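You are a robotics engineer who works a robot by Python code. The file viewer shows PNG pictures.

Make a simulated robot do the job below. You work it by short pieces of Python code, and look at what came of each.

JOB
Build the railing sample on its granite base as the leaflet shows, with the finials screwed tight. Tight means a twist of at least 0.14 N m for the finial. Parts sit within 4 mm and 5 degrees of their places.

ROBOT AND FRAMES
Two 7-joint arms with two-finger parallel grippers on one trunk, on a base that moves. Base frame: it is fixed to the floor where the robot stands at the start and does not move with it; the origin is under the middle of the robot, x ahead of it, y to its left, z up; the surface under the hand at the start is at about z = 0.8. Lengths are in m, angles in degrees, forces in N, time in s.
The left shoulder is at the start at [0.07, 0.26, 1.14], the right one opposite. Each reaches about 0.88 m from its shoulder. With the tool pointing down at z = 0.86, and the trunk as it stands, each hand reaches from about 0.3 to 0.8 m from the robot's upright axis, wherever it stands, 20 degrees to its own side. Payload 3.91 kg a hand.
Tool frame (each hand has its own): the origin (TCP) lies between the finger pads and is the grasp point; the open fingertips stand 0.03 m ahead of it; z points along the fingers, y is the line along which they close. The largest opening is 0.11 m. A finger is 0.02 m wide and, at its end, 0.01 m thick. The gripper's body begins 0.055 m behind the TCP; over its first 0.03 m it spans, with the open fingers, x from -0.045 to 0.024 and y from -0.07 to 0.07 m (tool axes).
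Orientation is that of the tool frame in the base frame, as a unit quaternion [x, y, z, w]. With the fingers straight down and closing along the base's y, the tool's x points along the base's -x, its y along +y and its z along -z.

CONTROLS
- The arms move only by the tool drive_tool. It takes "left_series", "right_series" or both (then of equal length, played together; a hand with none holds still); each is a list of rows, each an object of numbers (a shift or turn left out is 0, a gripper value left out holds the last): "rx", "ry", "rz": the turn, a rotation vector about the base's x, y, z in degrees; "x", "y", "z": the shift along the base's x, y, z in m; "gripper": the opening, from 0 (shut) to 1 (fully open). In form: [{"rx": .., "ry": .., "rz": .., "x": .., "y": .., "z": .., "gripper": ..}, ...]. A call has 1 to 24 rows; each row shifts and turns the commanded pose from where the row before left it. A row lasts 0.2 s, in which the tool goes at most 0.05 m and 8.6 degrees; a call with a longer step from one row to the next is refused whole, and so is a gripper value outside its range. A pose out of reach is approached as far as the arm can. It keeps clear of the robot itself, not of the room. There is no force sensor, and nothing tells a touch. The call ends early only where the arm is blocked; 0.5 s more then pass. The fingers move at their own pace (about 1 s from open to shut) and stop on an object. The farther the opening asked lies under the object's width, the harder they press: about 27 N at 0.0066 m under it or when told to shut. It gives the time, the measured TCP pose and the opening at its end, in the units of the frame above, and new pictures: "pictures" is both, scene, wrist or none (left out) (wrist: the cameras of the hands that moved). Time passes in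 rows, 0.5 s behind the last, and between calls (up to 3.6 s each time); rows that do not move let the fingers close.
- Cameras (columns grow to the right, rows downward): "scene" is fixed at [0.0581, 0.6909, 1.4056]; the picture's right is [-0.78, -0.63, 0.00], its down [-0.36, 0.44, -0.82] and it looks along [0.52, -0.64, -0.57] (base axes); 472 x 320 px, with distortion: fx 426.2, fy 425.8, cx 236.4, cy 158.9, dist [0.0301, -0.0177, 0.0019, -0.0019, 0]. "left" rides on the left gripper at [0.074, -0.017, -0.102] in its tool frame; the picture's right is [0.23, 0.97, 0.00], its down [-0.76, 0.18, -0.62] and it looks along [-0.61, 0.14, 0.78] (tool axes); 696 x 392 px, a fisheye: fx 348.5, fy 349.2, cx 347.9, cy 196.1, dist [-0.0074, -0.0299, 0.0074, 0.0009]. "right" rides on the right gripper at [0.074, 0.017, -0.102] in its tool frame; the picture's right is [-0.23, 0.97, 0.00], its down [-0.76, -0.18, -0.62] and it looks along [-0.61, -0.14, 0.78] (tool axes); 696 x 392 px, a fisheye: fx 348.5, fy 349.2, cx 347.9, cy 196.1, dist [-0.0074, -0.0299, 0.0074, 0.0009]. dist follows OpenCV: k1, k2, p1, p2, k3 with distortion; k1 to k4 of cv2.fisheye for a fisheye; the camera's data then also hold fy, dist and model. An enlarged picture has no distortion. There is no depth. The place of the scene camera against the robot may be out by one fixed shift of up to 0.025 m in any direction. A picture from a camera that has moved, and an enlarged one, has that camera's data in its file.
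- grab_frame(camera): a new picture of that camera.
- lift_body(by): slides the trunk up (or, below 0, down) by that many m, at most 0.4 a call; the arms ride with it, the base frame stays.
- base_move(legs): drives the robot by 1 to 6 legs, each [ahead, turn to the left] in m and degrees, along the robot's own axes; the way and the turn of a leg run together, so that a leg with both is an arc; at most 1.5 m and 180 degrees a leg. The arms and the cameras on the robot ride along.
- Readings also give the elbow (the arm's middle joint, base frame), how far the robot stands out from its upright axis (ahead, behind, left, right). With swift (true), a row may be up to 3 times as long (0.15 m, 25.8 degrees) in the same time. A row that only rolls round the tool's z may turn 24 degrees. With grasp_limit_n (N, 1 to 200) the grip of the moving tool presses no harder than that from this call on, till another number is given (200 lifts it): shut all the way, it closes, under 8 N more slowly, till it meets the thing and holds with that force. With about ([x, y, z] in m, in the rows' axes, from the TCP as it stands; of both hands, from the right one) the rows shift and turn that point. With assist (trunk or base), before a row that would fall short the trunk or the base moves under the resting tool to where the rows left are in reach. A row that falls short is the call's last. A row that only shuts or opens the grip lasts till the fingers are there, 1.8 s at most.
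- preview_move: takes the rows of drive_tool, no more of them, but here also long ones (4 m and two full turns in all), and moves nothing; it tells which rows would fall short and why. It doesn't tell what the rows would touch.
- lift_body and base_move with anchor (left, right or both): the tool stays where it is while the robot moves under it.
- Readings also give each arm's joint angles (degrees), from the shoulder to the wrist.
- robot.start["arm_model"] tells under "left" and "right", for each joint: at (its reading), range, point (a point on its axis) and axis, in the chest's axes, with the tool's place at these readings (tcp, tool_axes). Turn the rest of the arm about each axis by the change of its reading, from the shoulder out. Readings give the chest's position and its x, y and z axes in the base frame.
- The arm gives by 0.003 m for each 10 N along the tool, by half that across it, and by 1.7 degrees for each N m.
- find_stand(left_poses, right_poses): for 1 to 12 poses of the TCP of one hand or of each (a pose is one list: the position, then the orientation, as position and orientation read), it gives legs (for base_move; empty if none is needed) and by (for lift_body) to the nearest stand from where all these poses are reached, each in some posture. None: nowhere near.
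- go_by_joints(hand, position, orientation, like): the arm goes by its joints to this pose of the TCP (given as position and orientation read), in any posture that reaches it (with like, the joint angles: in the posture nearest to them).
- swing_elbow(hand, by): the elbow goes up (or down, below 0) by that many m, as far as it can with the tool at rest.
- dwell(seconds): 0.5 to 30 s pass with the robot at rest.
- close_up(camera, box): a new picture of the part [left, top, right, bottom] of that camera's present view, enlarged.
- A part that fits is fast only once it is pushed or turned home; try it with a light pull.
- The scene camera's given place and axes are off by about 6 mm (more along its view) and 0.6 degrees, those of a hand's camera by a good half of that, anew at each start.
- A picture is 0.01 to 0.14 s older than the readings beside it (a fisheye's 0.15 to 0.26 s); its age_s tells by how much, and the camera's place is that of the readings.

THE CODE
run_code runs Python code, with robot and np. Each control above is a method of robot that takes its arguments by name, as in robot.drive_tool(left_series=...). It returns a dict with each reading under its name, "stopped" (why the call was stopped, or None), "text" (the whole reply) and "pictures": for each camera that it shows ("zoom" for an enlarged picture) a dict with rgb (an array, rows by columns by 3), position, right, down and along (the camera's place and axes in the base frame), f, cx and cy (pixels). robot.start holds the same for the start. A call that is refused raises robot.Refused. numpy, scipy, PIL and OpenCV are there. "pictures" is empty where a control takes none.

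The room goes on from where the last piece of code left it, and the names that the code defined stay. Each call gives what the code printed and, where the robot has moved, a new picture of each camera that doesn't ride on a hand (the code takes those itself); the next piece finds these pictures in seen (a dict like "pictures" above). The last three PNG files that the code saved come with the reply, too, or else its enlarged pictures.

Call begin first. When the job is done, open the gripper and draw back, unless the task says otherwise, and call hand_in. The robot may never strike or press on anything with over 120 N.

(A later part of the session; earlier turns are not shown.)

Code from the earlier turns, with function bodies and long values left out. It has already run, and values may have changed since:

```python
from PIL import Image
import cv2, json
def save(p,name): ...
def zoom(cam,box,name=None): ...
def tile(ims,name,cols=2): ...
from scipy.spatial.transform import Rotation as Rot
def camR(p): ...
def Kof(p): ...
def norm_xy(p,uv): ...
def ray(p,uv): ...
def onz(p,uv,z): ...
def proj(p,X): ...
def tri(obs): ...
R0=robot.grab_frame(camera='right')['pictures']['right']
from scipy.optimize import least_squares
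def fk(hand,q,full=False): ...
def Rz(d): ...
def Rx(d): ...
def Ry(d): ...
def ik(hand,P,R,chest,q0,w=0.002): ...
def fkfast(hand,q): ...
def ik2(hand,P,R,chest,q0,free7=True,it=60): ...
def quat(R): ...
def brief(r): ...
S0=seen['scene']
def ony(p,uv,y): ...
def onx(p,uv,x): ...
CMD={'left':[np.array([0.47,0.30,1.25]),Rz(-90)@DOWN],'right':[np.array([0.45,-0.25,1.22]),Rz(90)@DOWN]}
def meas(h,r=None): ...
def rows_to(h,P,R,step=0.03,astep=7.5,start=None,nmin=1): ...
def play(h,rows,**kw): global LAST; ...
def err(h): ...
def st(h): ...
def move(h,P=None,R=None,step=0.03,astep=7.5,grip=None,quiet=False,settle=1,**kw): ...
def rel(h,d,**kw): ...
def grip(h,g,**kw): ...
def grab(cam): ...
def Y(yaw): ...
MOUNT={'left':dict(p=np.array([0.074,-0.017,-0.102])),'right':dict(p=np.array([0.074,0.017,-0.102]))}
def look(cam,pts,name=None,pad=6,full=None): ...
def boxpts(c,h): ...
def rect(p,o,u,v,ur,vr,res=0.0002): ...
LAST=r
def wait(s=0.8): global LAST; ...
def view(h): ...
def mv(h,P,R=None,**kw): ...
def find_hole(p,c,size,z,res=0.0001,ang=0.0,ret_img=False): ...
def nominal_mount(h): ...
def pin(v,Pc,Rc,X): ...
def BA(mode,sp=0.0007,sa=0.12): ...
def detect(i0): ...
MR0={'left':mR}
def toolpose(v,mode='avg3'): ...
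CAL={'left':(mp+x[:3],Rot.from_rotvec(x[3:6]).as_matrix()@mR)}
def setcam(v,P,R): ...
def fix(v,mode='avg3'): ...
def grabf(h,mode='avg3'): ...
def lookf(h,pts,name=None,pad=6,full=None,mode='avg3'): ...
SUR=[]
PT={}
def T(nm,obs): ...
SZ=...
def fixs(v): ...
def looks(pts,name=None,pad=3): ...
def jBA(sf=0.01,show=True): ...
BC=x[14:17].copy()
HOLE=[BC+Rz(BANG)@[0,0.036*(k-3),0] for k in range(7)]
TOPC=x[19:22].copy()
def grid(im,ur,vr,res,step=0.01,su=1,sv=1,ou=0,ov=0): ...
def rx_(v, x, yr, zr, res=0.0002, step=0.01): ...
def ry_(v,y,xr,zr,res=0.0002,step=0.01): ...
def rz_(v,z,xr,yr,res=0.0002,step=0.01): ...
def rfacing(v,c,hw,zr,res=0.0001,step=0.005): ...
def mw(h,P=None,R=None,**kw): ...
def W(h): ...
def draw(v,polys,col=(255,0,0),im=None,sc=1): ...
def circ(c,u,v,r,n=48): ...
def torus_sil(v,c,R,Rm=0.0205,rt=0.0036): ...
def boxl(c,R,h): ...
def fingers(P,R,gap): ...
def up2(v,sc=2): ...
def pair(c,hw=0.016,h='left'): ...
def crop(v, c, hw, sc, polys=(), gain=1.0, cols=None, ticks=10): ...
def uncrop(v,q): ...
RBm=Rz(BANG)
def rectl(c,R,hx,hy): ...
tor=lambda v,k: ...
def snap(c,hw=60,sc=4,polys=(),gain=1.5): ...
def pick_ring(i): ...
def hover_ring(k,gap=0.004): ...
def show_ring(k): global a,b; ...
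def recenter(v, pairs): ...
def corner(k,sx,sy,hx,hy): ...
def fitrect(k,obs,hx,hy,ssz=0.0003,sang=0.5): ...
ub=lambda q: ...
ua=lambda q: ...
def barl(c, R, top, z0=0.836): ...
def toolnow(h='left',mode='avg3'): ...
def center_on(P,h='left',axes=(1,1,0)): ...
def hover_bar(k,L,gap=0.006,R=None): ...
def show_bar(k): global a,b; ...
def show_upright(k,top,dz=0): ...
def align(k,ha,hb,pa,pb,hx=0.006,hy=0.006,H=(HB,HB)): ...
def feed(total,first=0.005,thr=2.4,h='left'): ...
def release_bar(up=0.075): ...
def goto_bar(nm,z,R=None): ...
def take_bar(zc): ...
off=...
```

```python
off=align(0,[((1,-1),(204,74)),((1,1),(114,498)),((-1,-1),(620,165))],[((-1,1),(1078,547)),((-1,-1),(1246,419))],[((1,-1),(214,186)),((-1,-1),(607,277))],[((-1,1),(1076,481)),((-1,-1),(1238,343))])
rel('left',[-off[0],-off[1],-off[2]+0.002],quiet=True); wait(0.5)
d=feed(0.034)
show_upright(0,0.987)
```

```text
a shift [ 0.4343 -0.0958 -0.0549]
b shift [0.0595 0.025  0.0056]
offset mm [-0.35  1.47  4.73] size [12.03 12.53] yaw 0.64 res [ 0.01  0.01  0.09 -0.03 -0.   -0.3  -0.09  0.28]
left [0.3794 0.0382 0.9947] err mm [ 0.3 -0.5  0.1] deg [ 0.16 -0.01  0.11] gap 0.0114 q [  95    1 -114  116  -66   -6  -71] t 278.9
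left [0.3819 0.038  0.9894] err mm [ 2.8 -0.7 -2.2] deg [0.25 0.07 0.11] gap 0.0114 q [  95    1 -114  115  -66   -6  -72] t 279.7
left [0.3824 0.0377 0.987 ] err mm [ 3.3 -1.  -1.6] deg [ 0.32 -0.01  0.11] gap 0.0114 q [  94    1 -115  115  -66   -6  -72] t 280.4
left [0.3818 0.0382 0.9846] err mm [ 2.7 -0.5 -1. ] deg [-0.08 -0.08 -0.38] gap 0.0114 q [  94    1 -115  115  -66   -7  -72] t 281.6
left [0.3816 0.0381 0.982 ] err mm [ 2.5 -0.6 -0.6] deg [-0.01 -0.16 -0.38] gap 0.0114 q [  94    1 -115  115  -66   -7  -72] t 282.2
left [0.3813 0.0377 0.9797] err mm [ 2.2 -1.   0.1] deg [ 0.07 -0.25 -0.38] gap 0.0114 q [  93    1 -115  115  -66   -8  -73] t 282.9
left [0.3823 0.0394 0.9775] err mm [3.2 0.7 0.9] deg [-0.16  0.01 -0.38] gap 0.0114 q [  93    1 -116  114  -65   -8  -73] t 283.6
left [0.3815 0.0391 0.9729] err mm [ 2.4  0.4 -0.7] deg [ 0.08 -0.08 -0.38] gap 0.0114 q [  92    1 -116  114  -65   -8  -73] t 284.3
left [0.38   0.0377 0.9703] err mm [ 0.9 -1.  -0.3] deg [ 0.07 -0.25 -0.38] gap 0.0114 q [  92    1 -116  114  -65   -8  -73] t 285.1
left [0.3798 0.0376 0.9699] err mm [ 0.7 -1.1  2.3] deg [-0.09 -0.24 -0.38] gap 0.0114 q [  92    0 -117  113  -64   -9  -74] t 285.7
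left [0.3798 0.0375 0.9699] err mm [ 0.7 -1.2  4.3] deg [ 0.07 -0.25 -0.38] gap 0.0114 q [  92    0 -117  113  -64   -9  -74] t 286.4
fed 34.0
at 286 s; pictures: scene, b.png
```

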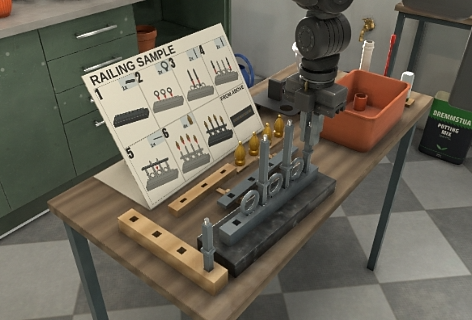

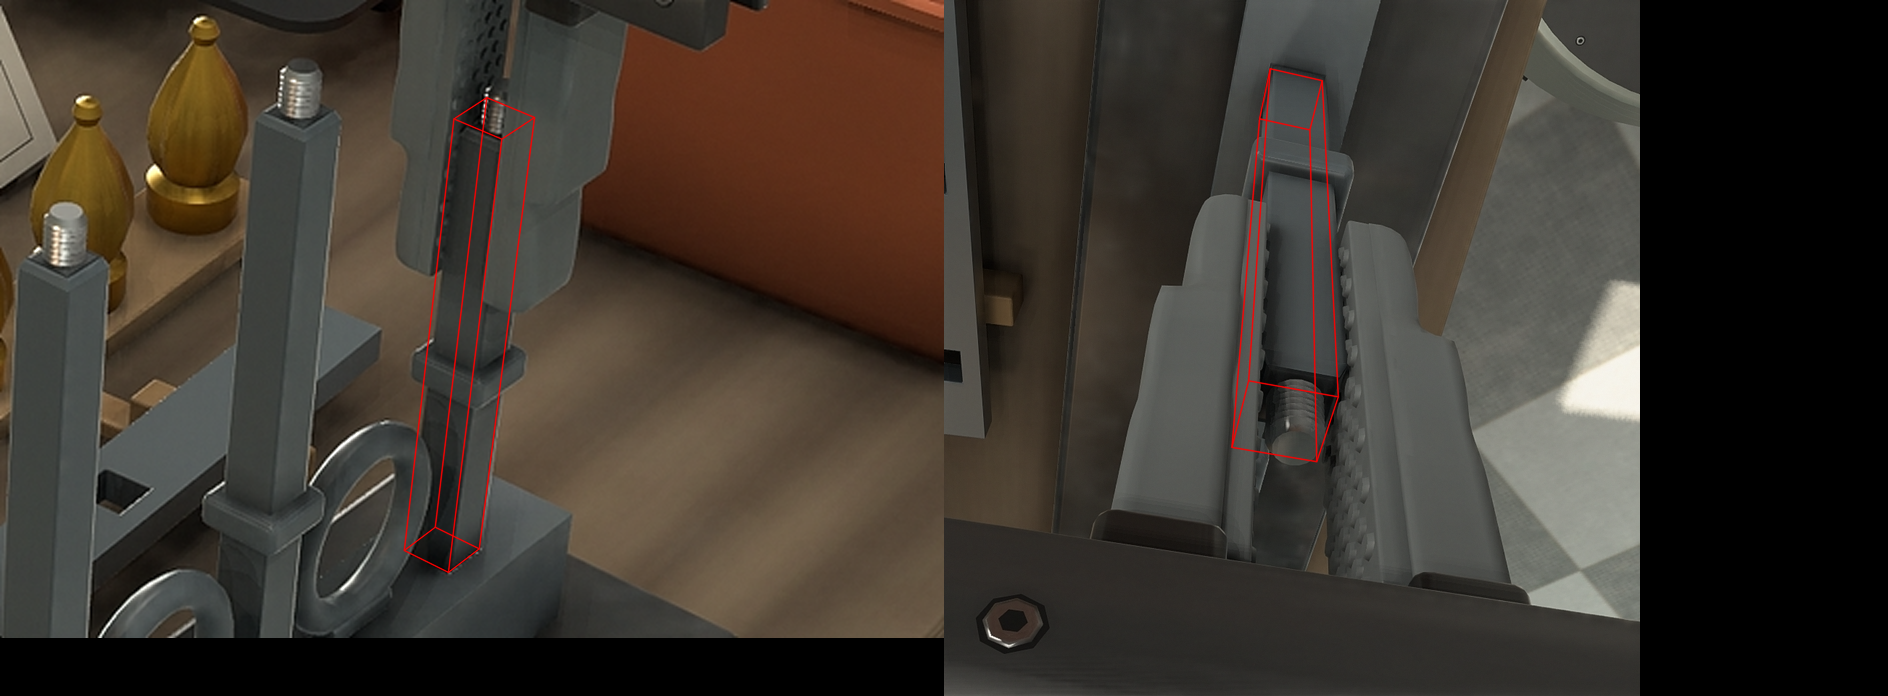

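```python
release_bar(0.125); mw('left',[0.40,0.28,1.095])
goto_bar('bar4',0.936)
```

```text
left [0.3802 0.0379 0.9675] err mm [ 1.1 -0.8 -1.4] deg [-0.08 -0.08 -0.38] gap 0.0327 q [  92    0 -117  113  -64   -9  -74] t 287.8
corrected [-1.   1.7 -0. ]
corrected [ 0.4 -2.1  0. ]
left [0.3829 0.3467 0.9353] err mm [2.2 0.5 0.1] deg [-0.   -0.16 -0.32] gap 0.0327 q [  90   51 -125  122  -59  -18 -115] t 300.5
[0.3827 0.3463 0.9353] [0.3826 0.3466 0.95  ]
at 300 s; pictures: scene, a.png
```

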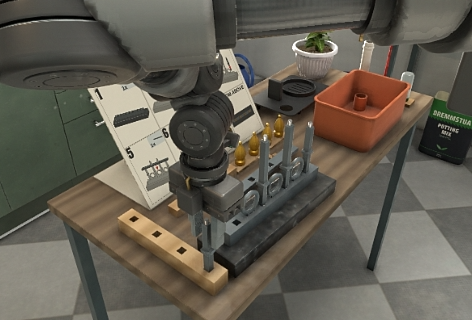

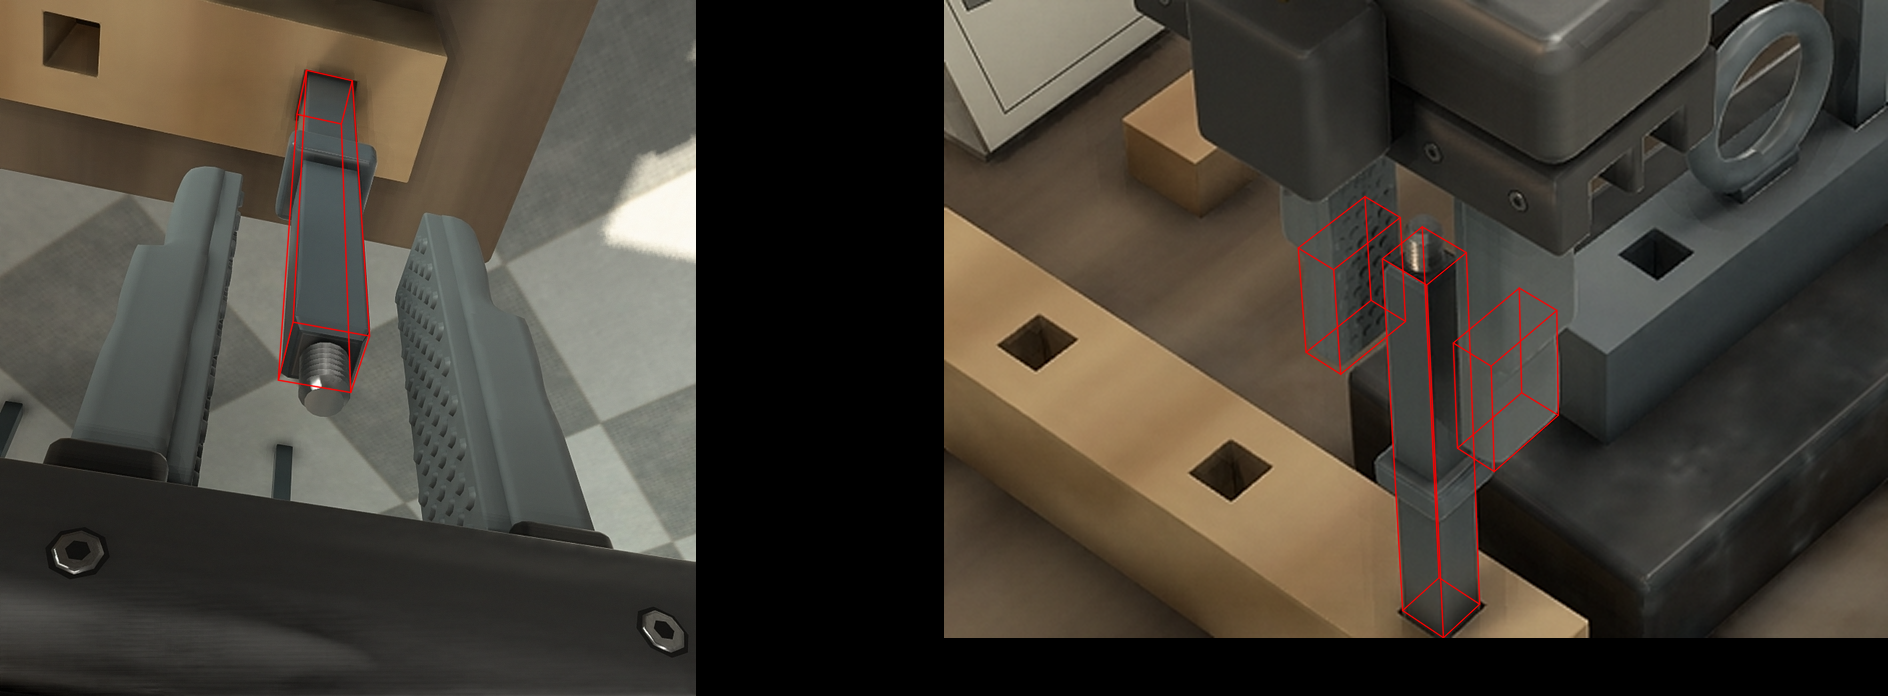

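```python
take_bar(1.08)
hover_bar(6,0.133,0.004); show_bar(6)
v=looks(boxpts([0.39,0.21,1.06],[0.03,0.07,0.06])); Image.fromarray(up2(v)).save('b.png')
```

```text
left [0.3828 0.3452 0.9346] err mm [ 2.1 -1.  -0.6] deg [-0.   -0.16 -0.32] gap 0.0168 q [  90   51 -125  122  -59  -18 -115] t 301.0
left [0.383  0.3453 0.9348] err mm [ 2.3 -0.9 -0.4] deg [-0.   -0.16 -0.32] gap 0.0114 q [  90   51 -125  122  -60  -18 -115] t 301.6
left [0.381  0.3442 0.9789] err mm [ 0.3 -2.  -1.3] deg [-0.16 -0.32 -0.32] gap 0.0114 q [  98   52 -125  128  -64  -13 -110] t 304.1
corrected [-0.7  1.1 -0. ]
left [0.3954 0.2553 1.0015] err mm [ 1.7 -0.6 -1.4] deg [-0.01 -0.16 -0.29] gap 0.0114 q [  97   37 -120  128  -66  -11  -96] t 311.6
[0.3955 0.2553 1.0022] [0.3956 0.2548 0.8667]
at 312 s; pictures: scene, a.png, b.png
```

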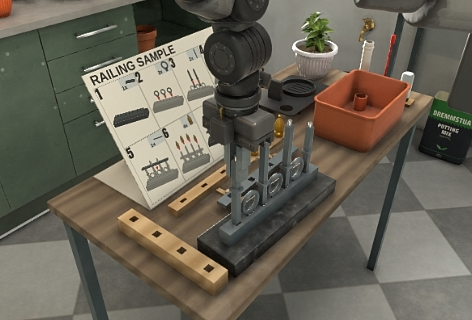

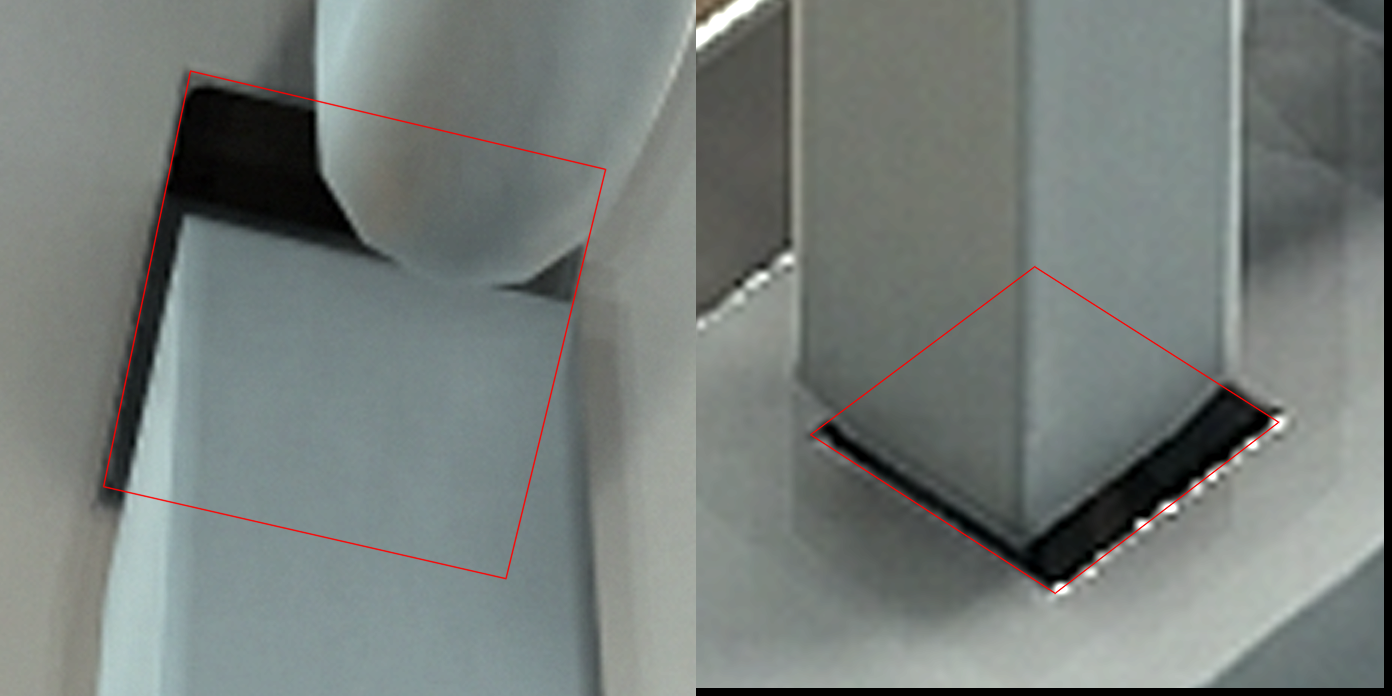

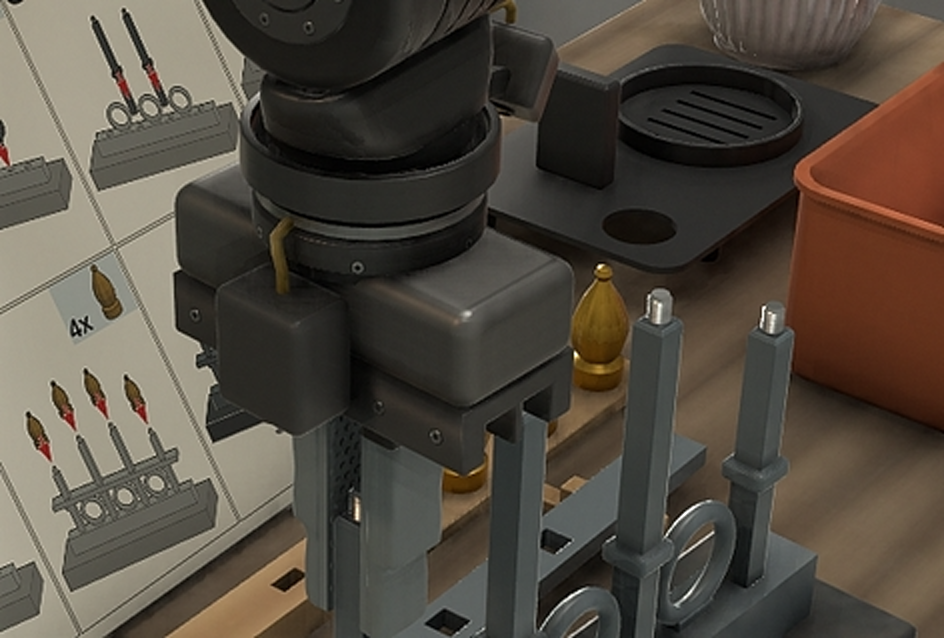

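```python
off=align(6,[((1,-1),(187,72)),((1,1),(97,500))],[((-1,1),(1055,593)),((-1,-1),(1279,421)),((1,1),(812,433))],[((1,-1),(185,212)),((-1,-1),(575,304))],[((-1,1),(1022,550)),((-1,-1),(1235,376)),((1,1),(796,385))])
rel('left',[-off[0],-off[1],-off[2]+0.0015],quiet=True); wait(0.8); show_bar(6)
```

```text
a shift [-0.1079 -0.2285 -0.078 ]
b shift [ 0.0192  0.0356 -0.0165]
offset mm [-0.12  2.17  3.9 ] size [12.05 12.  ] yaw -0.02 res [ 0.03 -0.03  0.13 -0.03  0.03 -0.38 -0.05  0.14 -0.16  0.22]
[0.3956 0.2528 0.9996] [0.3956 0.2548 0.8667]
at 313 s; pictures: scene, a.png
```

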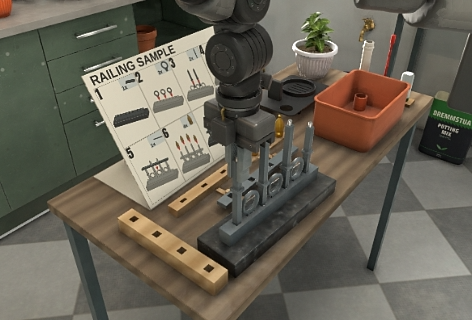

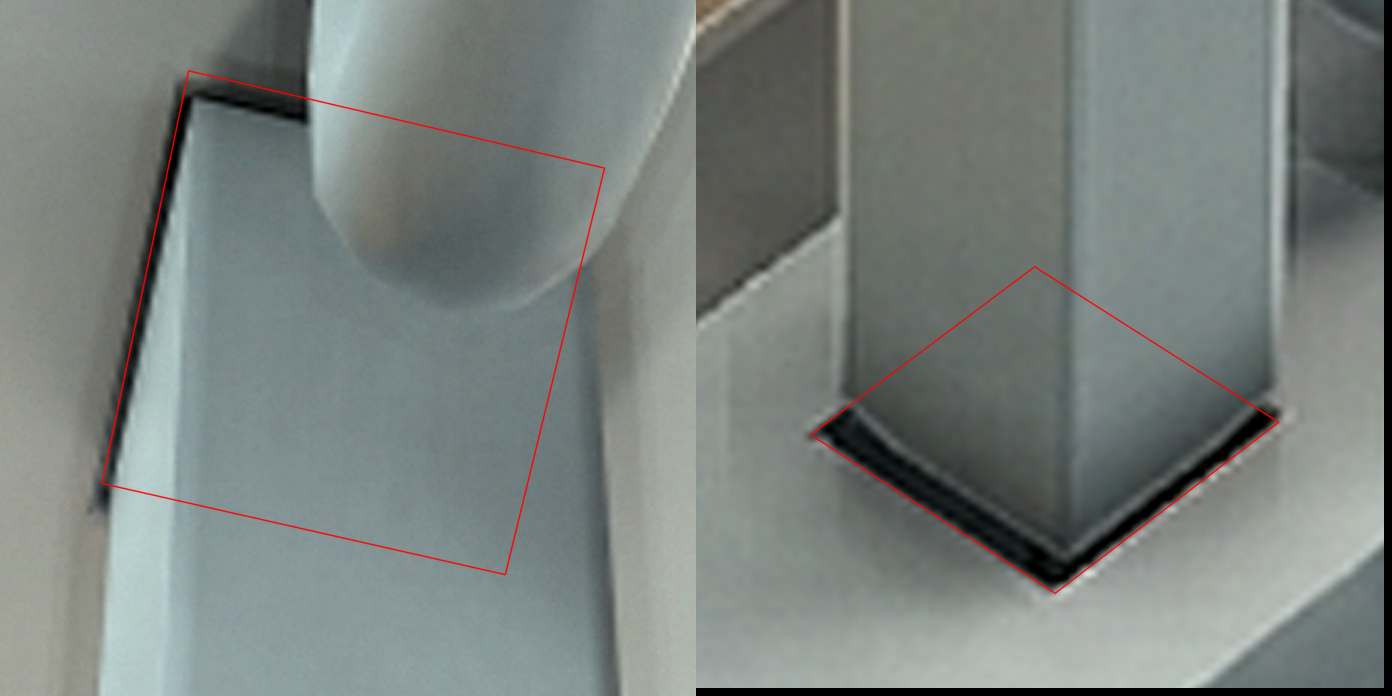

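```python
rel('left',[0.0001,0.0005,0],quiet=True); wait(0.5)
d=feed(0.034)
if d>0.028:
    release_bar(0.125); mw('left',[0.42,0.22,1.12]); wait()
    v=looks(boxpts([0.39,0.147,0.94],[0.01,0.12,0.085]))
    L=sum([barl(HOLE[k],RBm,t,BC[2]) for k,t in((0,0.9855),(2,1.0205),(4,1.0205),(6,0.9855))],[])
    Image.fromarray(draw(v,L,im=up2(v,3),sc=3)).save('a.png')
```

```text
left [0.3947 0.2538 0.9926] err mm [ 0.8 -0.5 -2.9] deg [-0.01 -0.16 -0.29] gap 0.0114 q [  96   37 -120  128  -66  -12  -97] t 315.8
left [0.3952 0.2517 0.9891] err mm [ 1.3 -2.6 -3.4] deg [-0.01 -0.16 -0.29] gap 0.0114 q [  96   36 -120  127  -66  -12  -97] t 316.9
left [0.396  0.2541 0.9878] err mm [ 2.1 -0.2 -1.7] deg [-0.09 -0.24 -0.29] gap 0.0114 q [  95   37 -120  127  -65  -13  -98] t 317.6
left [0.3951 0.2533 0.9857] err mm [ 1.2 -1.  -0.8] deg [-0.01 -0.16 -0.29] gap 0.0114 q [  95   36 -121  127  -65  -13  -97] t 318.7
left [0.3965 0.2529 0.9828] err mm [ 2.6 -1.4 -0.7] deg [-0.01 -0.16 -0.29] gap 0.0114 q [  95   36 -121  126  -65  -13  -98] t 319.6
left [0.3961 0.2541 0.9797] err mm [ 2.2 -0.2 -0.8] deg [-0.01 -0.16 -0.29] gap 0.0114 q [  94   36 -121  126  -65  -13  -98] t 320.4
left [0.3953 0.2534 0.9762] err mm [ 1.4 -0.9 -1.3] deg [-0.01 -0.16 -0.29] gap 0.0114 q [  94   36 -121  126  -64  -14  -98] t 321.2
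left [0.3946 0.252  0.972 ] err mm [ 0.7 -2.3 -2.5] deg [-0.01 -0.16 -0.29] gap 0.0114 q [  94   36 -121  126  -64  -14  -99] t 321.9
left [0.3967 0.2541 0.9711] err mm [ 2.8 -0.2 -0.4] deg [-0.01 -0.16 -0.29] gap 0.0114 q [  93   36 -121  125  -64  -14  -99] t 322.5
left [0.3965 0.2538 0.9711] err mm [ 2.6 -0.5  2.6] deg [ 0.07 -0.25 -0.29] gap 0.0114 q [  93   36 -121  125  -64  -14  -99] t 323.5
left [0.395  0.2538 0.9704] err mm [ 1.1 -0.5  3.9] deg [ 0.15 -0.33 -0.38] gap 0.0114 q [  93   36 -121  125  -64  -14  -99] t 324.1
fed 34.0
left [0.3952 0.2536 0.9679] err mm [ 1.3 -0.7 -1.5] deg [-0.01 -0.16 -0.38] gap 0.0328 q [  93   36 -121  125  -64  -15  -99] t 325.5
at 329 s; pictures: scene, a.png
```

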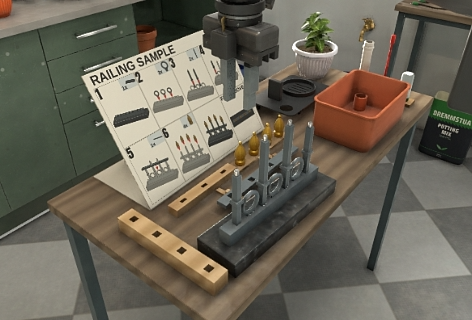

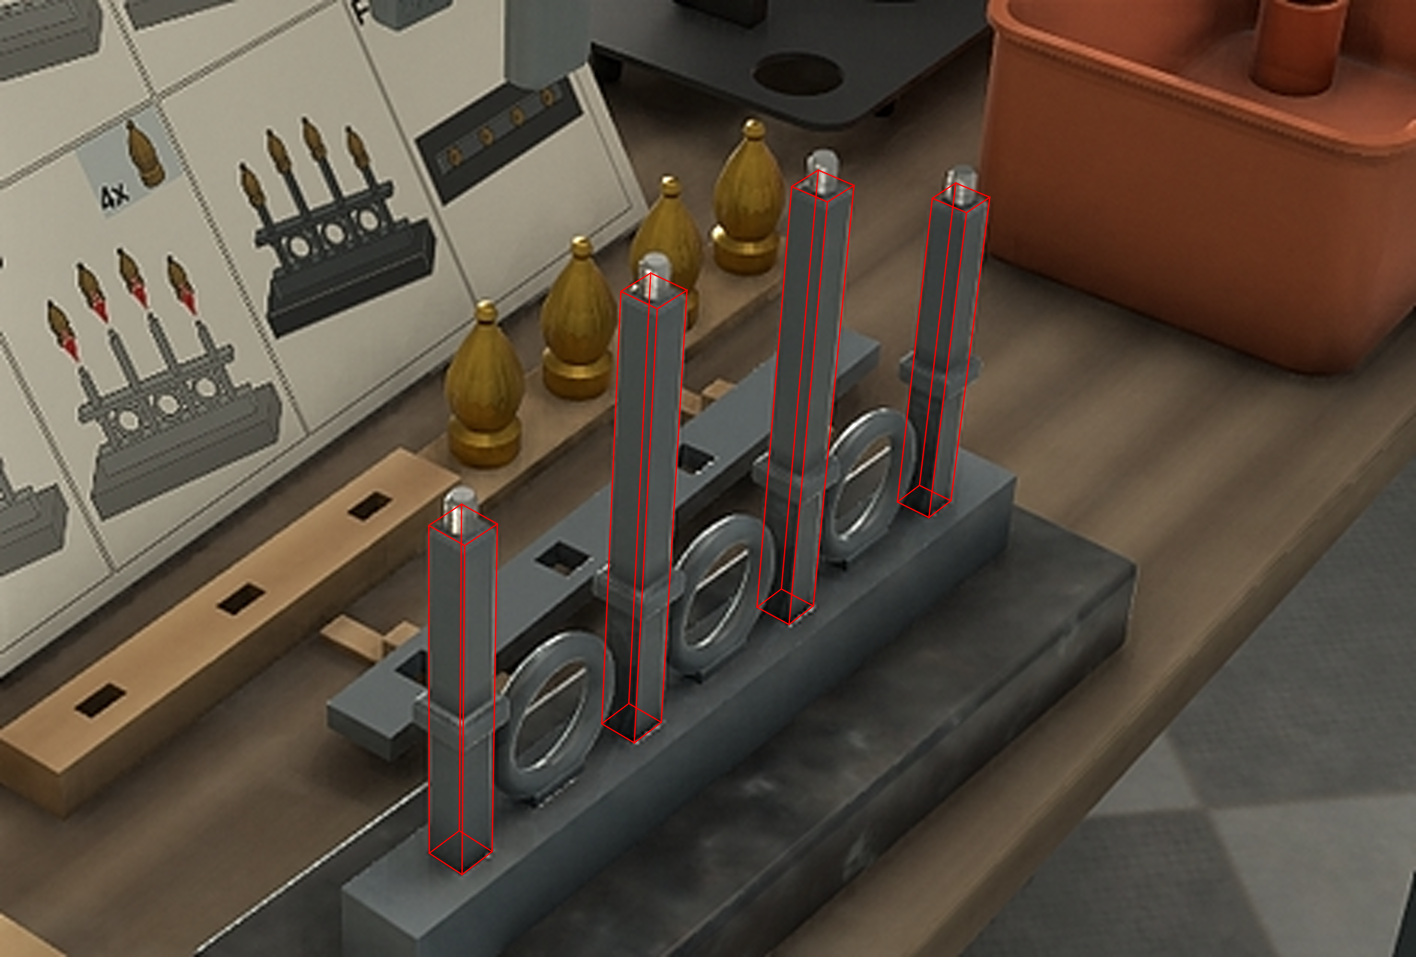

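```python
chest=np.array(LAST['chest position'])
for P in ([0.482,-0.063,0.843],[0.482,0.027,1.06],[0.3806,0.027,1.06],[0.3806,0.027,0.945],[0.5547,-0.122,0.86],[0.5547,-0.067,0.86],[0.386,0.111,1.06]):
    q,e,m=ik2('right',np.array(P),Y(90),chest,[100,10,-120,110,-60,0,90]); print('R',P,q.round(),round(m),e<1e-3)
for P in ([0.482,0.177,0.843],[0.397,0.267,1.06],[0.5547,-0.122,0.86],[0.5547,-0.067,0.86]):
    q,e,m=ik2('left',np.array(P),Y(-90),chest,[100,10,-120,110,-60,0,90]); print('L',P,q.round(),round(m),e<1e-3)
mw('left',[0.45,0.33,1.15]); move('left',None,Y(180),quiet=True); move('left',None,Y(-90)); 
st('right')
RV=[]
def viewr():
    wait(0.9); v=look('right',boxpts([0.482,0.02,0.827],[0.02,0.1,0.002])); RV.append(v); st('right')
mv('right',[0.49,-0.12,1.10],Y(90)); mv('right',[0.49,-0.08,0.97],Y(90)); viewr()
mv('right',[0.50,-0.02,0.95],Y(90)); viewr()
mv('right',[0.49,-0.04,1.08],Y(90)); viewr()
mv('right',[0.49,-0.02,1.08],Y(135)); viewr()
mv('right',[0.47,-0.02,1.08],Y(180)); viewr()
mv('right',[0.49,-0.04,1.08],Y(225)); viewr()
mv('right',[0.49,-0.06,1.06],Y(270)); viewr()
tile([cv2.resize(v['rgb'],(464,464)) for v in RV],'a.png',cols=4)
```

```text
R [0.482, -0.063, 0.843] [  74.    4. -115.   78.  -61.  -10.   75.] 23 True
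R [0.482, 0.027, 1.06] [ 106.   -7. -117.   91.  -60.   15.   98.] 16 True
R [0.3806, 0.027, 1.06] [ 107.   -9. -114.  111.  -59.    7.  118.] 14 True
R [0.3806, 0.027, 0.945] [  89.   -9. -118.  101.  -63.   -6.  109.] 14 True
R [0.5547, -0.122, 0.86] [  77.    8. -115.   67.  -60.   -2.   61.] 24 True
R [0.5547, -0.067, 0.86] [  76.    1. -115.   60.  -62.   -0.   63.] 22 True
R [0.386, 0.111, 1.06] [ 106.  -20. -112.   95.  -62.   13.  115.] 3 True
L [0.482, 0.177, 0.843] [  74.   20. -115.   88.  -59.  -13.   67.] 25 True
L [0.397, 0.267, 1.06] [ 109.   38. -124.  133.  -64.   -3.   89.] 11 True
L [0.5547, -0.122, 0.86] [  72.  -23. -147.   20.  -36.   45.   93.] 0 False
L [0.5547, -0.067, 0.86] [  74.  -23. -136.   29.  -56.   24.   69.] 0 False
left [0.4496 0.328  1.1478] err mm [ 0.9 -2.  -1.4] deg [-0.  0.  0.] gap 0.0328 q [ 120   47 -120  122  -74   14   71] t 336.6
right [ 0.4508 -0.2499  1.2197] err mm [ 0.8  0.1 -0.3] deg [-0.16 -0.32 -0.16] gap 0.1101 q [ 130   35 -119  122  -69   25   84] t 336.6
right [ 0.4901 -0.0808  0.9713] err mm [ 0.1 -0.8  1.3] deg [-0.16 -0.32 -0.16] gap 0.1101 q [  97    6 -124   97  -56    2   90] t 341.0
right [ 0.5008 -0.0215  0.9503] err mm [ 0.8 -1.5  0.3] deg [-0.16 -0.32 -0.16] gap 0.1101 q [  93   -3 -123   85  -57    5   89] t 343.0
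right [ 0.4895 -0.0385  1.082 ] err mm [-0.5  1.5  2. ] deg [-0.16 -0.32 -0.16] gap 0.1101 q [ 107    3 -115   99  -63   13   96] t 345.4
right [ 0.4901 -0.0186  1.0814] err mm [0.1 1.4 1.4] deg [-0.15 -0.06 -0.18] gap 0.1101 q [ 111   -2 -121   97  -56   17   54] t 348.0
right [ 0.4705 -0.0184  1.0791] err mm [ 0.5  1.6 -0.9] deg [0. 0. 0.] gap 0.1101 q [ 114   -3 -125  103  -50   17   14] t 350.5
right [ 0.4905 -0.0415  1.0805] err mm [ 0.5 -1.5  0.5] deg [-0.26  0.02 -0.18] gap 0.1101 q [ 114   -1 -128  101  -49   18  -35] t 353.1
right [ 0.4895 -0.0596  1.0595] err mm [-0.5  0.4 -0.5] deg [-0.24  0.08  0.  ] gap 0.1101 q [ 112    1 -128  102  -49   15  -82] t 355.7
at 356 s; pictures: scene, a.png
```

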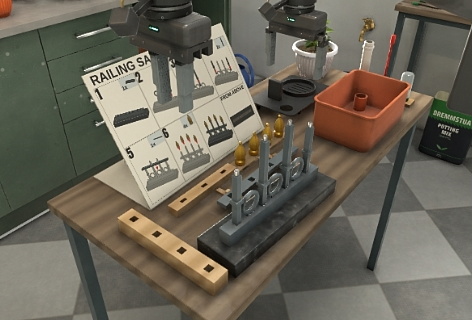

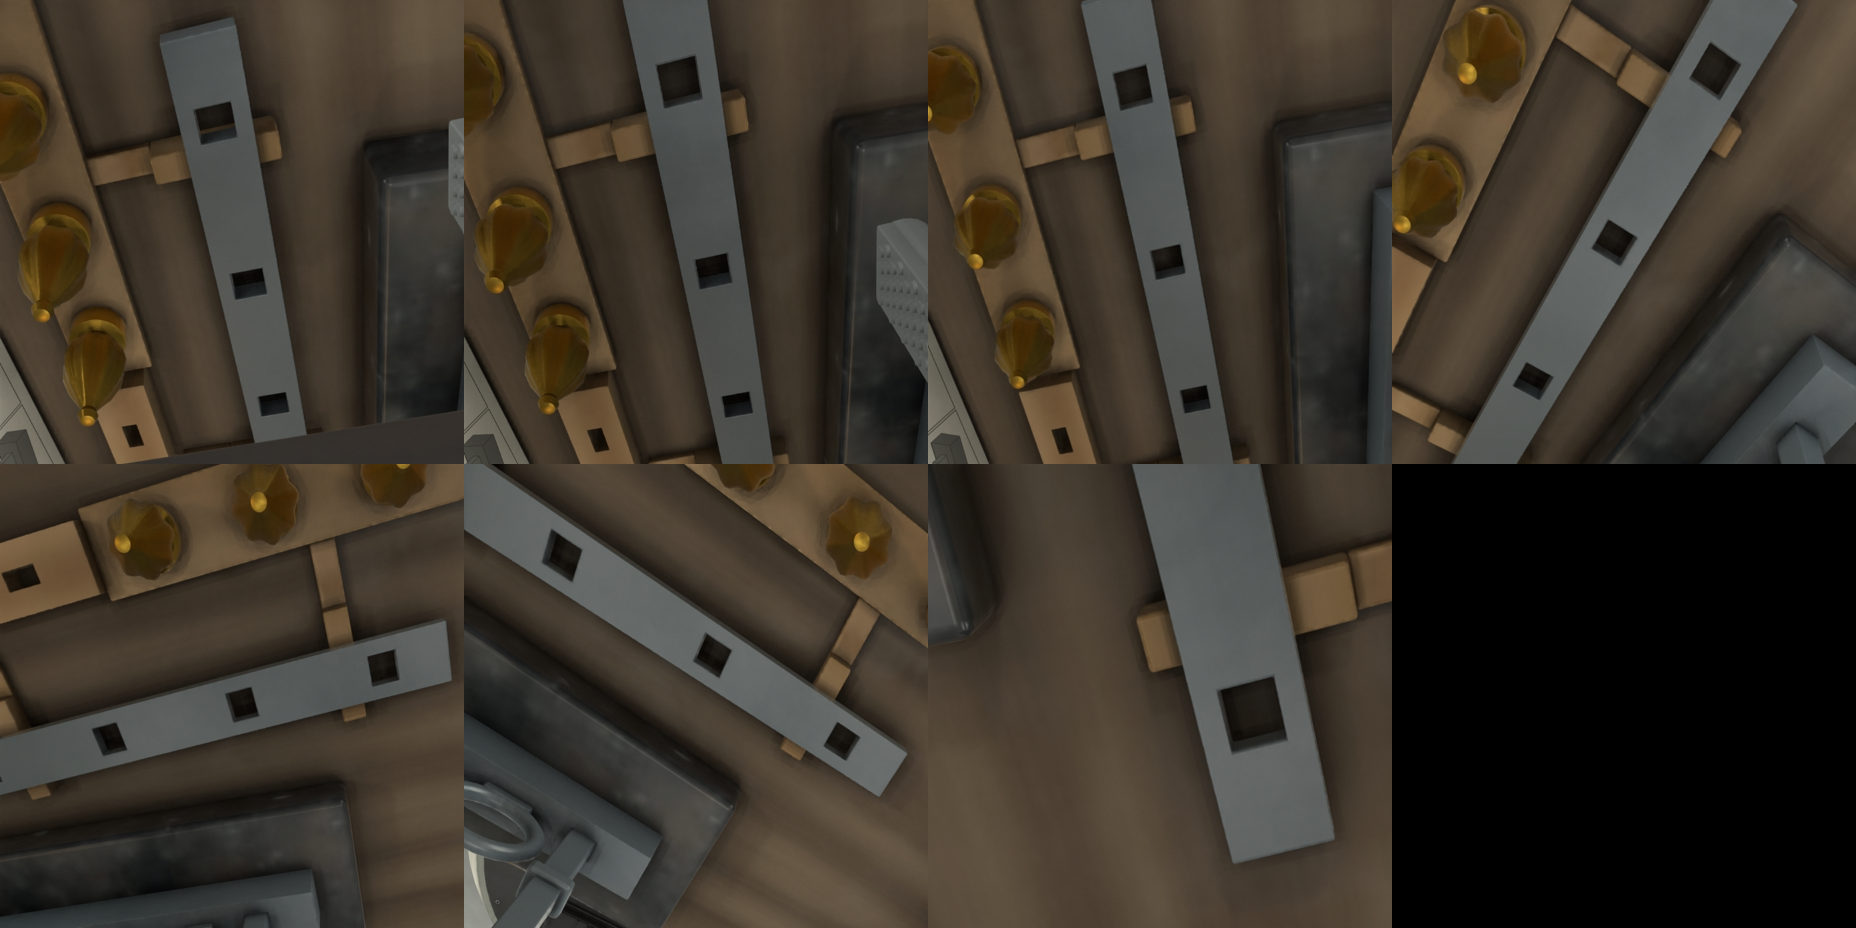

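```python
Rs=[v['tcp'][1].T@camR(v) for v in RV]; MR0['right']=Rot.from_matrix(np.array(Rs)).mean().as_matrix()
COFFS={'left':np.array([0.0016,-0.0004,0.0]),'right':np.array([0.0002,0.0,0.0005])}
def toolpose(v,mode='avg3'):
    h=v['cam']
    Rc=Rot.from_matrix(camR(v) if 'raw' not in v else v['raw'][1]).as_matrix(); pos=v['position'] if 'raw' not in v else v['raw'][0]
    R=Rc@MR0[h].T; P=pos-R@MOUNT[h]['p']-np.array([0.0,0.0018,-0.0008])
    P2,R2=v['tcp']; P3,R3=v['cmd']; P3=P3+COFFS[h]
    if mode=='avg3': return (P+P2+P3)/3,Rot.from_matrix(np.array([R,R2,R3])).mean().as_matrix()
    if mode=='meas2': return (P+P2)/2,Rot.from_matrix(np.array([R,R2])).mean().as_matrix()
def mw(h,P=None,R=None,**kw):
    kw.setdefault('quiet',True); kw.setdefault('settle',0)
    return move(h,None if P is None else np.array(P,float)-COFFS[h],R,**kw)
def W(h): return CMD[h][0]+COFFS[h]
TH=[PT['t%d'%(k+1)] for k in range(4)]
CAL['right']=(MOUNT['right']['p'].copy(),MR0['right'])
for it in range(2):
    OR=[]
    for i,v in enumerate(RV):
        fix(v)
        for k in range(4):
            for dx,dy in ((0,0),(.004,0),(-.004,0),(0,.004),(0,-.004)):
                f=find_hole(v,TH[k]+[dx,dy,0],(0.0137,0.0137),TH[k][2],ang=0)
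                if f: OR.append((i,k,proj(v,f[0])[0])); break
    TP=[toolpose(v) for v in RV]; n=len(RV)
    def f(x):
        out=[]; cams=[]
        for i in range(n):
            e=x[6+6*i:12+6*i]; P,R=TP[i]; R=Rot.from_rotvec(e[3:]).as_matrix()@R; P=P+e[:3]
            cams.append((P+R@(MOUNT['right']['p']+x[:3]),R@Rot.from_rotvec(x[3:6]).as_matrix()@MR0['right'])); out+=list(e[:3]/0.0004)+list(np.degrees(e[3:])/0.07)
        for i,k,uv in OR:
            q,d=pin(RV[i],*cams[i],TH[k]); out+=list((q-uv)*d/RV[i]['f']/0.00015)
        return np.r_[out,x[:3]/0.004,np.degrees(x[3:6])/0.4]
    s=least_squares(f,np.zeros(6+6*n),x_scale='jac'); x=s.x
    print(len(OR),s.cost,x[:3]*1000,np.degrees(x[3:6]),(x[6:].reshape(-1,6)[:,:3]*1000).mean(0))
    CAL['right']=(MOUNT['right']['p']+x[:3],Rot.from_rotvec(x[3:6]).as_matrix()@MR0['right'])
for v in RV: fix(v)
tile([rz_(RV[2],0.8267,(0.42,0.56),(-0.09,0.0),0.00025),rz_(SUR[1],0.8267,(0.42,0.56),(0.11,0.2),0.00025),ry_(SZ[1],0.193,(0.45,0.52),(0.795,0.84),0.000125,0.005),rx_(SZ[5],0.47,(-0.08,0.0),(0.795,0.84),0.000125,0.005)],'a.png')
```

```text
19 13.034552393264484 [ 1.9737 -1.0571 -2.2615] [-0.0828  0.2464 -0.0462] [-0.0294  0.4317  0.0027]
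19 12.889491569199713 [ 1.9607 -1.052  -2.2928] [-0.0819  0.2501 -0.0474] [-0.0239  0.4323  0.0027]
at 356 s; pictures: a.png
```

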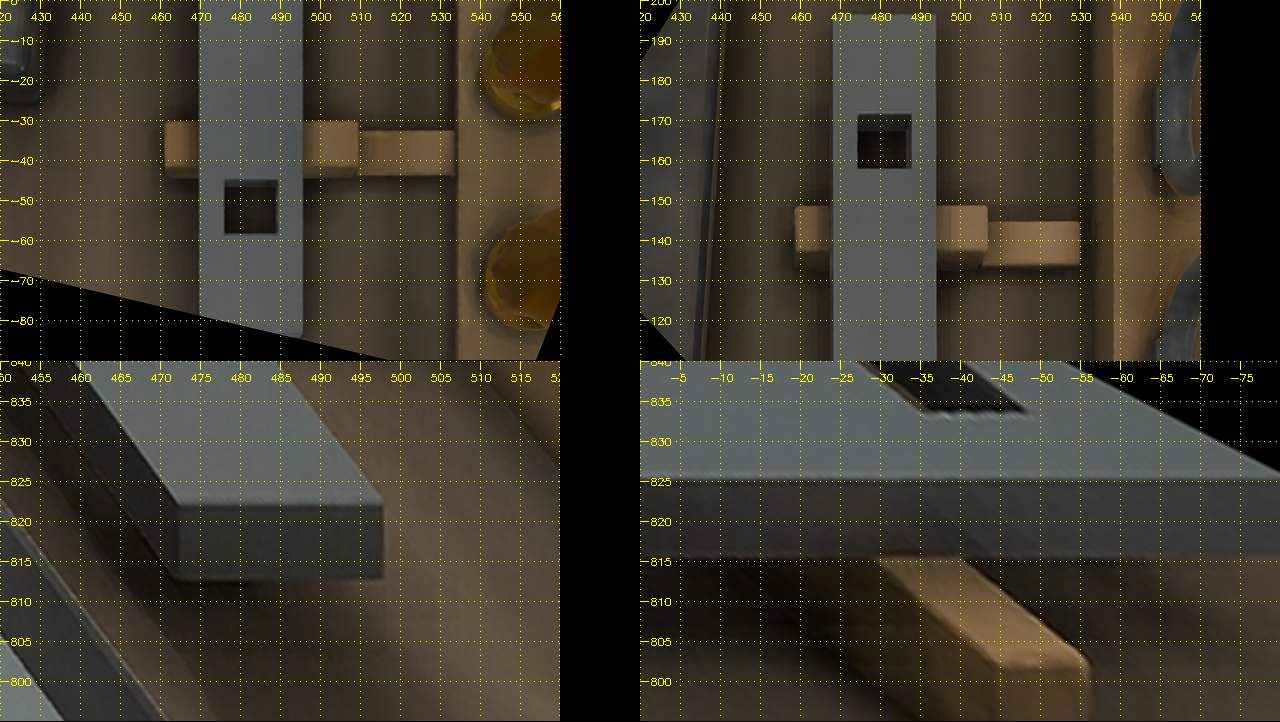

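```python
def play2(rl,rr,**kw):
    global LAST
    for i in range(0,len(rl),24):
        cl=[{k:float(v) for k,v in w.items()} for w in rl[i:i+24]]; cr=[{k:float(v) for k,v in w.items()} for w in rr[i:i+24]]
        r=robot.drive_tool(left_series=cl,right_series=cr,**kw); LAST=r
        for h,ch in (('left',cl),('right',cr)):
            for w in ch:
                CMD[h][0]=CMD[h][0]+np.array([w.get(k,0) for k in 'xyz'])
                CMD[h][1]=Rot.from_rotvec([w.get(k,0) for k in ('rx','ry','rz')],degrees=True).as_matrix()@CMD[h][1]
        if r['stopped'] or 'out of reach' in r['text'] or 'short' in r['text']:
            print(r['text']); raise RuntimeError('move fell short')
    return r
def both(d,yaw=0.0,step=0.01,tilt=0.0):
    c=(CMD['left'][0]+CMD['right'][0])/2; d=np.array(d,float)
    n=max(1,int(np.ceil(np.linalg.norm(d)/step-1e-9)),int(np.ceil(abs(yaw)/1.0)))
    out={}
    for h in ('left','right'):
        P=[c+d*i/n+Rz(yaw*i/n)@(CMD[h][0]-c) for i in range(n+1)]
        out[h]=[dict(x=(P[i+1]-P[i])[0],y=(P[i+1]-P[i])[1],z=(P[i+1]-P[i])[2],rz=yaw/n) for i in range(n)]
    return play2(out['left'],out['right'])
def clear(h,P,R):
    q,e,m=ik2(h,np.array(P),R,chest,LAST[h+'_joint angles']); T,A,ax,pt=fkfast(h,q); pt=pt+chest
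    pts=np.concatenate([np.linspace(pt[i],pt[i+1],12) for i in (3,4,5)])
    bars=np.concatenate([np.linspace(HOLE[k],HOLE[k]*[1,1,0]+[0,0,t],12) for k,t in((0,0.9855),(2,1.0205),(4,1.0205),(6,0.9855))])
    D=np.linalg.norm(pts[:,None]-bars[None],axis=2); i=np.unravel_index(D.argmin(),D.shape); print(h,'min axis distance',D.min().round(3),pts[i[0]],bars[i[1]]); print(pt[3:])
SG=0.122
GL=np.array([TOPC[0],TOPC[1]+SG,0.8427]); GR=np.array([TOPC[0],TOPC[1]-SG,0.8427])
clear('left',GL,Y(-90)); clear('right',GR,Y(90))
mw('right',[0.49,-0.10,1.08],Y(180),grip=0.42); mw('right',[GR[0],GR[1],1.08],Y(90))
mw('left',[GL[0],GL[1],1.10],Y(-90),grip=0.42); mw('left',[GL[0],GL[1],1.08])
both([0,0,-0.18],step=0.02); wait(); st('left'); st('right')
v=looks(boxpts([0.45,0.15,1.0],[0.05,0.08,0.13])); Image.fromarray(up2(v)).save('a.png')
```

```text
left min axis distance 0.091 [0.4819 0.1791 0.9927] [0.3909 0.183  0.9925]
[[0.4175 0.3679 1.2316]
 [0.4984 0.1862 1.1081]
 [0.4819 0.1791 1.0327]
 [0.482  0.1791 0.9777]]
right min axis distance 0.145 [ 0.482  -0.0649  0.9877] [0.3815 0.0393 0.9855]
[[ 0.4315 -0.2615  1.2253]
 [ 0.4954 -0.0685  1.109 ]
 [ 0.4819 -0.0648  1.0327]
 [ 0.482  -0.0649  0.9777]]
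left [0.4825 0.1777 0.898 ] err mm [ 2.2 -1.8 -2. ] deg [ 0.   -0.   -0.16] gap 0.0458 q [  86   20 -124   97  -55   -7   76] t 367.1
right [ 0.4809 -0.065   0.9008] err mm [-0.8 -0.1  1.3] deg [ 0.24 -0.08  0.16] gap 0.0463 q [  85    4 -121   88  -59   -4   84] t 367.1
at 367 s; pictures: scene, a.png
```

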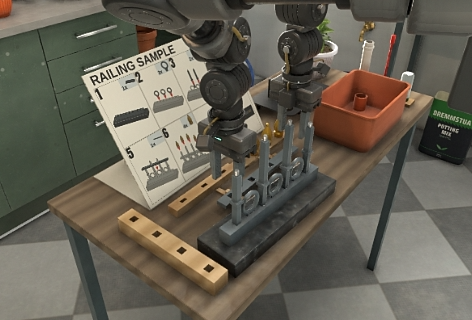

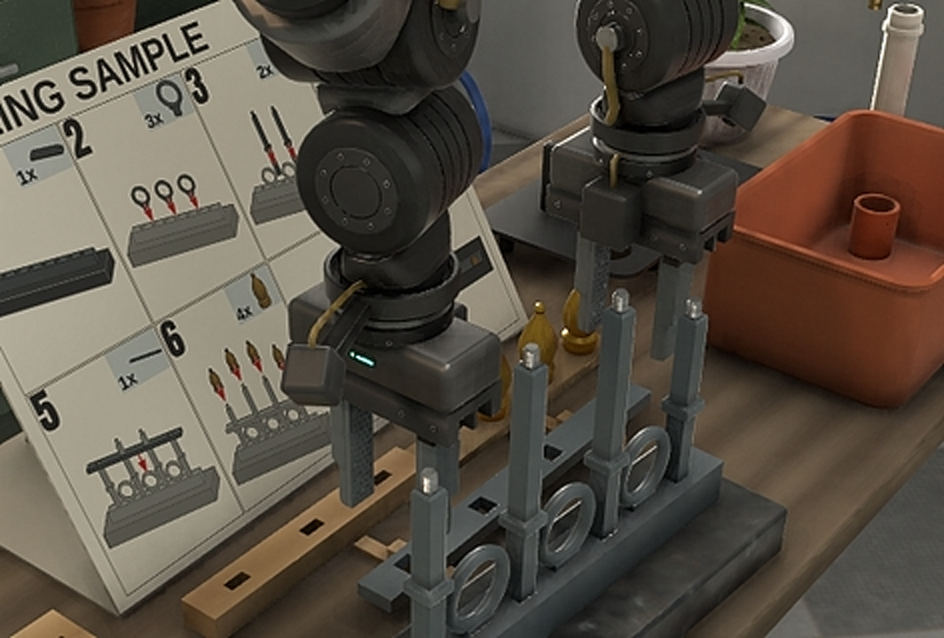

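```python
print('tub bottom',onz(S0,[(360,154),(314,134)],0.80))
print('tub rim',ony(S0,[(314,98),(366,118)],-0.19))
print(tri([(S0,(315,97)),(R0,(209,150))]))
both([0,0,-0.03],step=0.01); wait(0.6)
TL,_=toolnow('left'); TR,_=toolnow('right'); print(TL,TR)
play2(rows_to('left',CMD['left'][0]+GL-TL,CMD['left'][1],nmin=4),rows_to('right',CMD['right'][0]+GR-TR,CMD['right'][1],nmin=4)); wait(0.8)
def raill(c,R): # c: centre of top face
    return boxl(np.array(c)-R@[0,0,0.005],R,[0.013,0.14,0.005])+sum([rectl(np.array(c)+R@[0,0.072*(k-1.5),0],R,0.00685,0.00685) for k in range(4)],[])
a=lookf('left',boxpts([GL[0],GL[1]-0.005,0.825],[0.03,0.02,0.012])); b=lookf('right',boxpts([GR[0],GR[1]+0.005,0.825],[0.03,0.02,0.012]))
def near(L,c,r=0.05):
    out=[]
    for pl in L:
        for p,q in zip(pl[:-1],pl[1:]):
            s=np.linspace(p,q,40); s=s[np.linalg.norm(s-c,axis=1)<r]
            if len(s)>1: out.append(s)
    return out
tile([draw(a,near(raill(TOPC,np.eye(3)),GL)),draw(b,near(raill(TOPC,np.eye(3)),GR))],'a.png'); print(a['tool'][0],GL,b['tool'][0],GR)
```

```text
tub bottom [[ 0.3516 -0.1917  0.8   ]
 [ 0.491  -0.202   0.8   ]]
tub rim [[ 0.498  -0.19    0.9113]
 [ 0.3546 -0.19    0.9043]]
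(array([ 0.4901, -0.1782,  0.9215]), [array([-0.2, -0.1]), array([-0.4, -0.5])])
[0.4811 0.1787 0.8696] [ 0.4816 -0.0652  0.87  ]
[0.4826 0.1795 0.8429] [0.4819 0.1791 0.8427] [ 0.482  -0.0651  0.8426] [ 0.4819 -0.0649  0.8427]
at 371 s; pictures: scene, a.png
```

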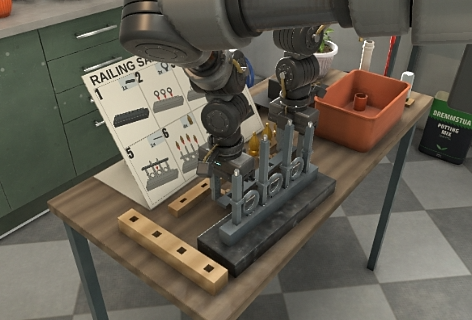

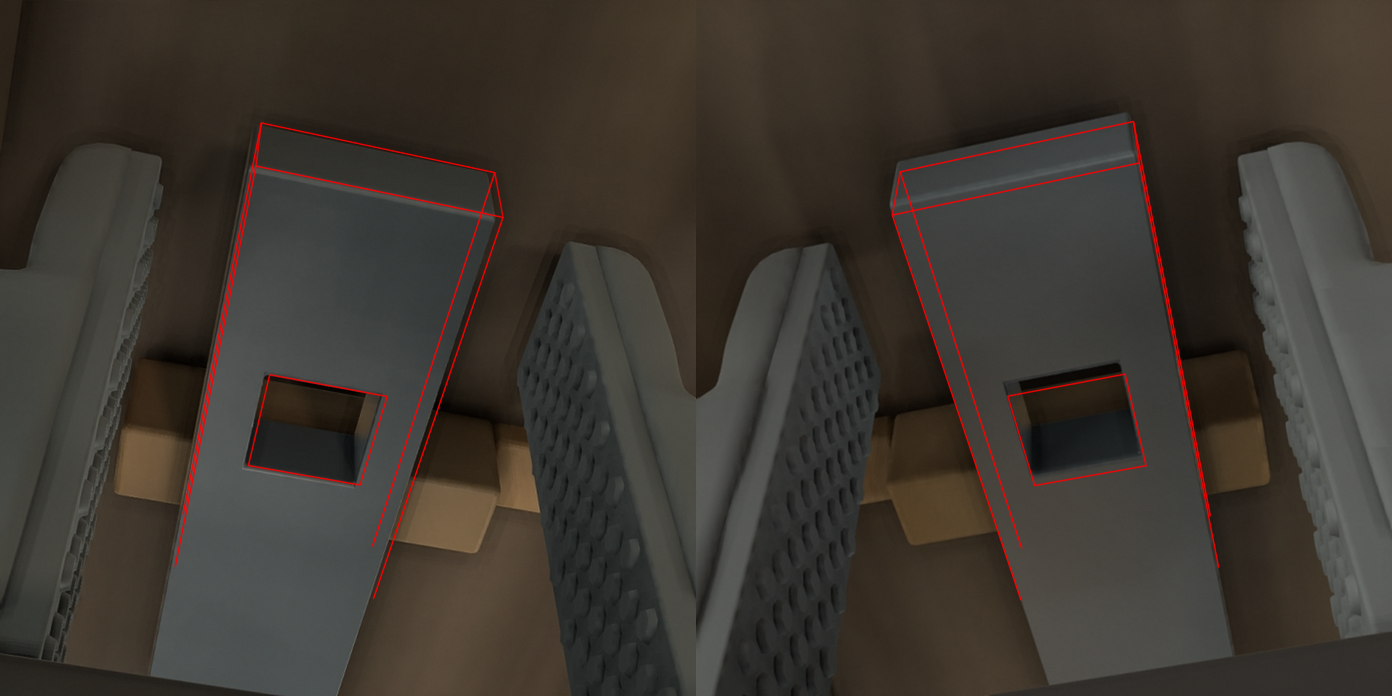

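```python
play2([dict(x=-0.0010,gripper=0.28)],[dict(x=0.0004,gripper=0.28)]); wait(0.5)
play2([dict(gripper=0.0)],[dict(gripper=0.0)]); wait(0.8); st('left'); st('right')
both([0,0,0.02],step=0.005); wait(0.8); st('left'); st('right')
a=lookf('left',boxpts([GL[0],GL[1]-0.005,0.845],[0.03,0.02,0.012])); b=lookf('right',boxpts([GR[0],GR[1]+0.005,0.845],[0.03,0.02,0.012]))
c1=TOPC+[0,0,0.0195]
tile([draw(a,near(raill(c1,np.eye(3)),GL+[0,0,.02])),draw(b,near(raill(c1,np.eye(3)),GR+[0,0,.02]))],'a.png'); print(a['tool'][0],b['tool'][0])
```

```text
left [0.482  0.1793 0.841 ] err mm [ 1.9 -0.5 -2.1] deg [-0.08  0.08 -0.16] gap 0.0259 q [  80   18 -126   89  -51   -9   71] t 373.3
right [ 0.482  -0.0642  0.8419] err mm [-0.5  0.4 -0.3] deg [ 0.24 -0.08  0.16] gap 0.0258 q [  78    2 -123   80  -55   -6   79] t 373.3
left [0.4829 0.179  0.8621] err mm [ 2.8 -0.8 -1. ] deg [-0.    0.16  0.08] gap 0.0259 q [  82   19 -124   92  -53   -9   73] t 375.3
right [ 0.4823 -0.0643  0.8612] err mm [-0.2  0.3 -1. ] deg [ 0.24 -0.08  0.16] gap 0.0258 q [  81    3 -123   83  -55   -5   81] t 375.3
[0.4824 0.1791 0.8625] [ 0.4826 -0.065   0.8618]
at 375 s; pictures: scene, a.png
```

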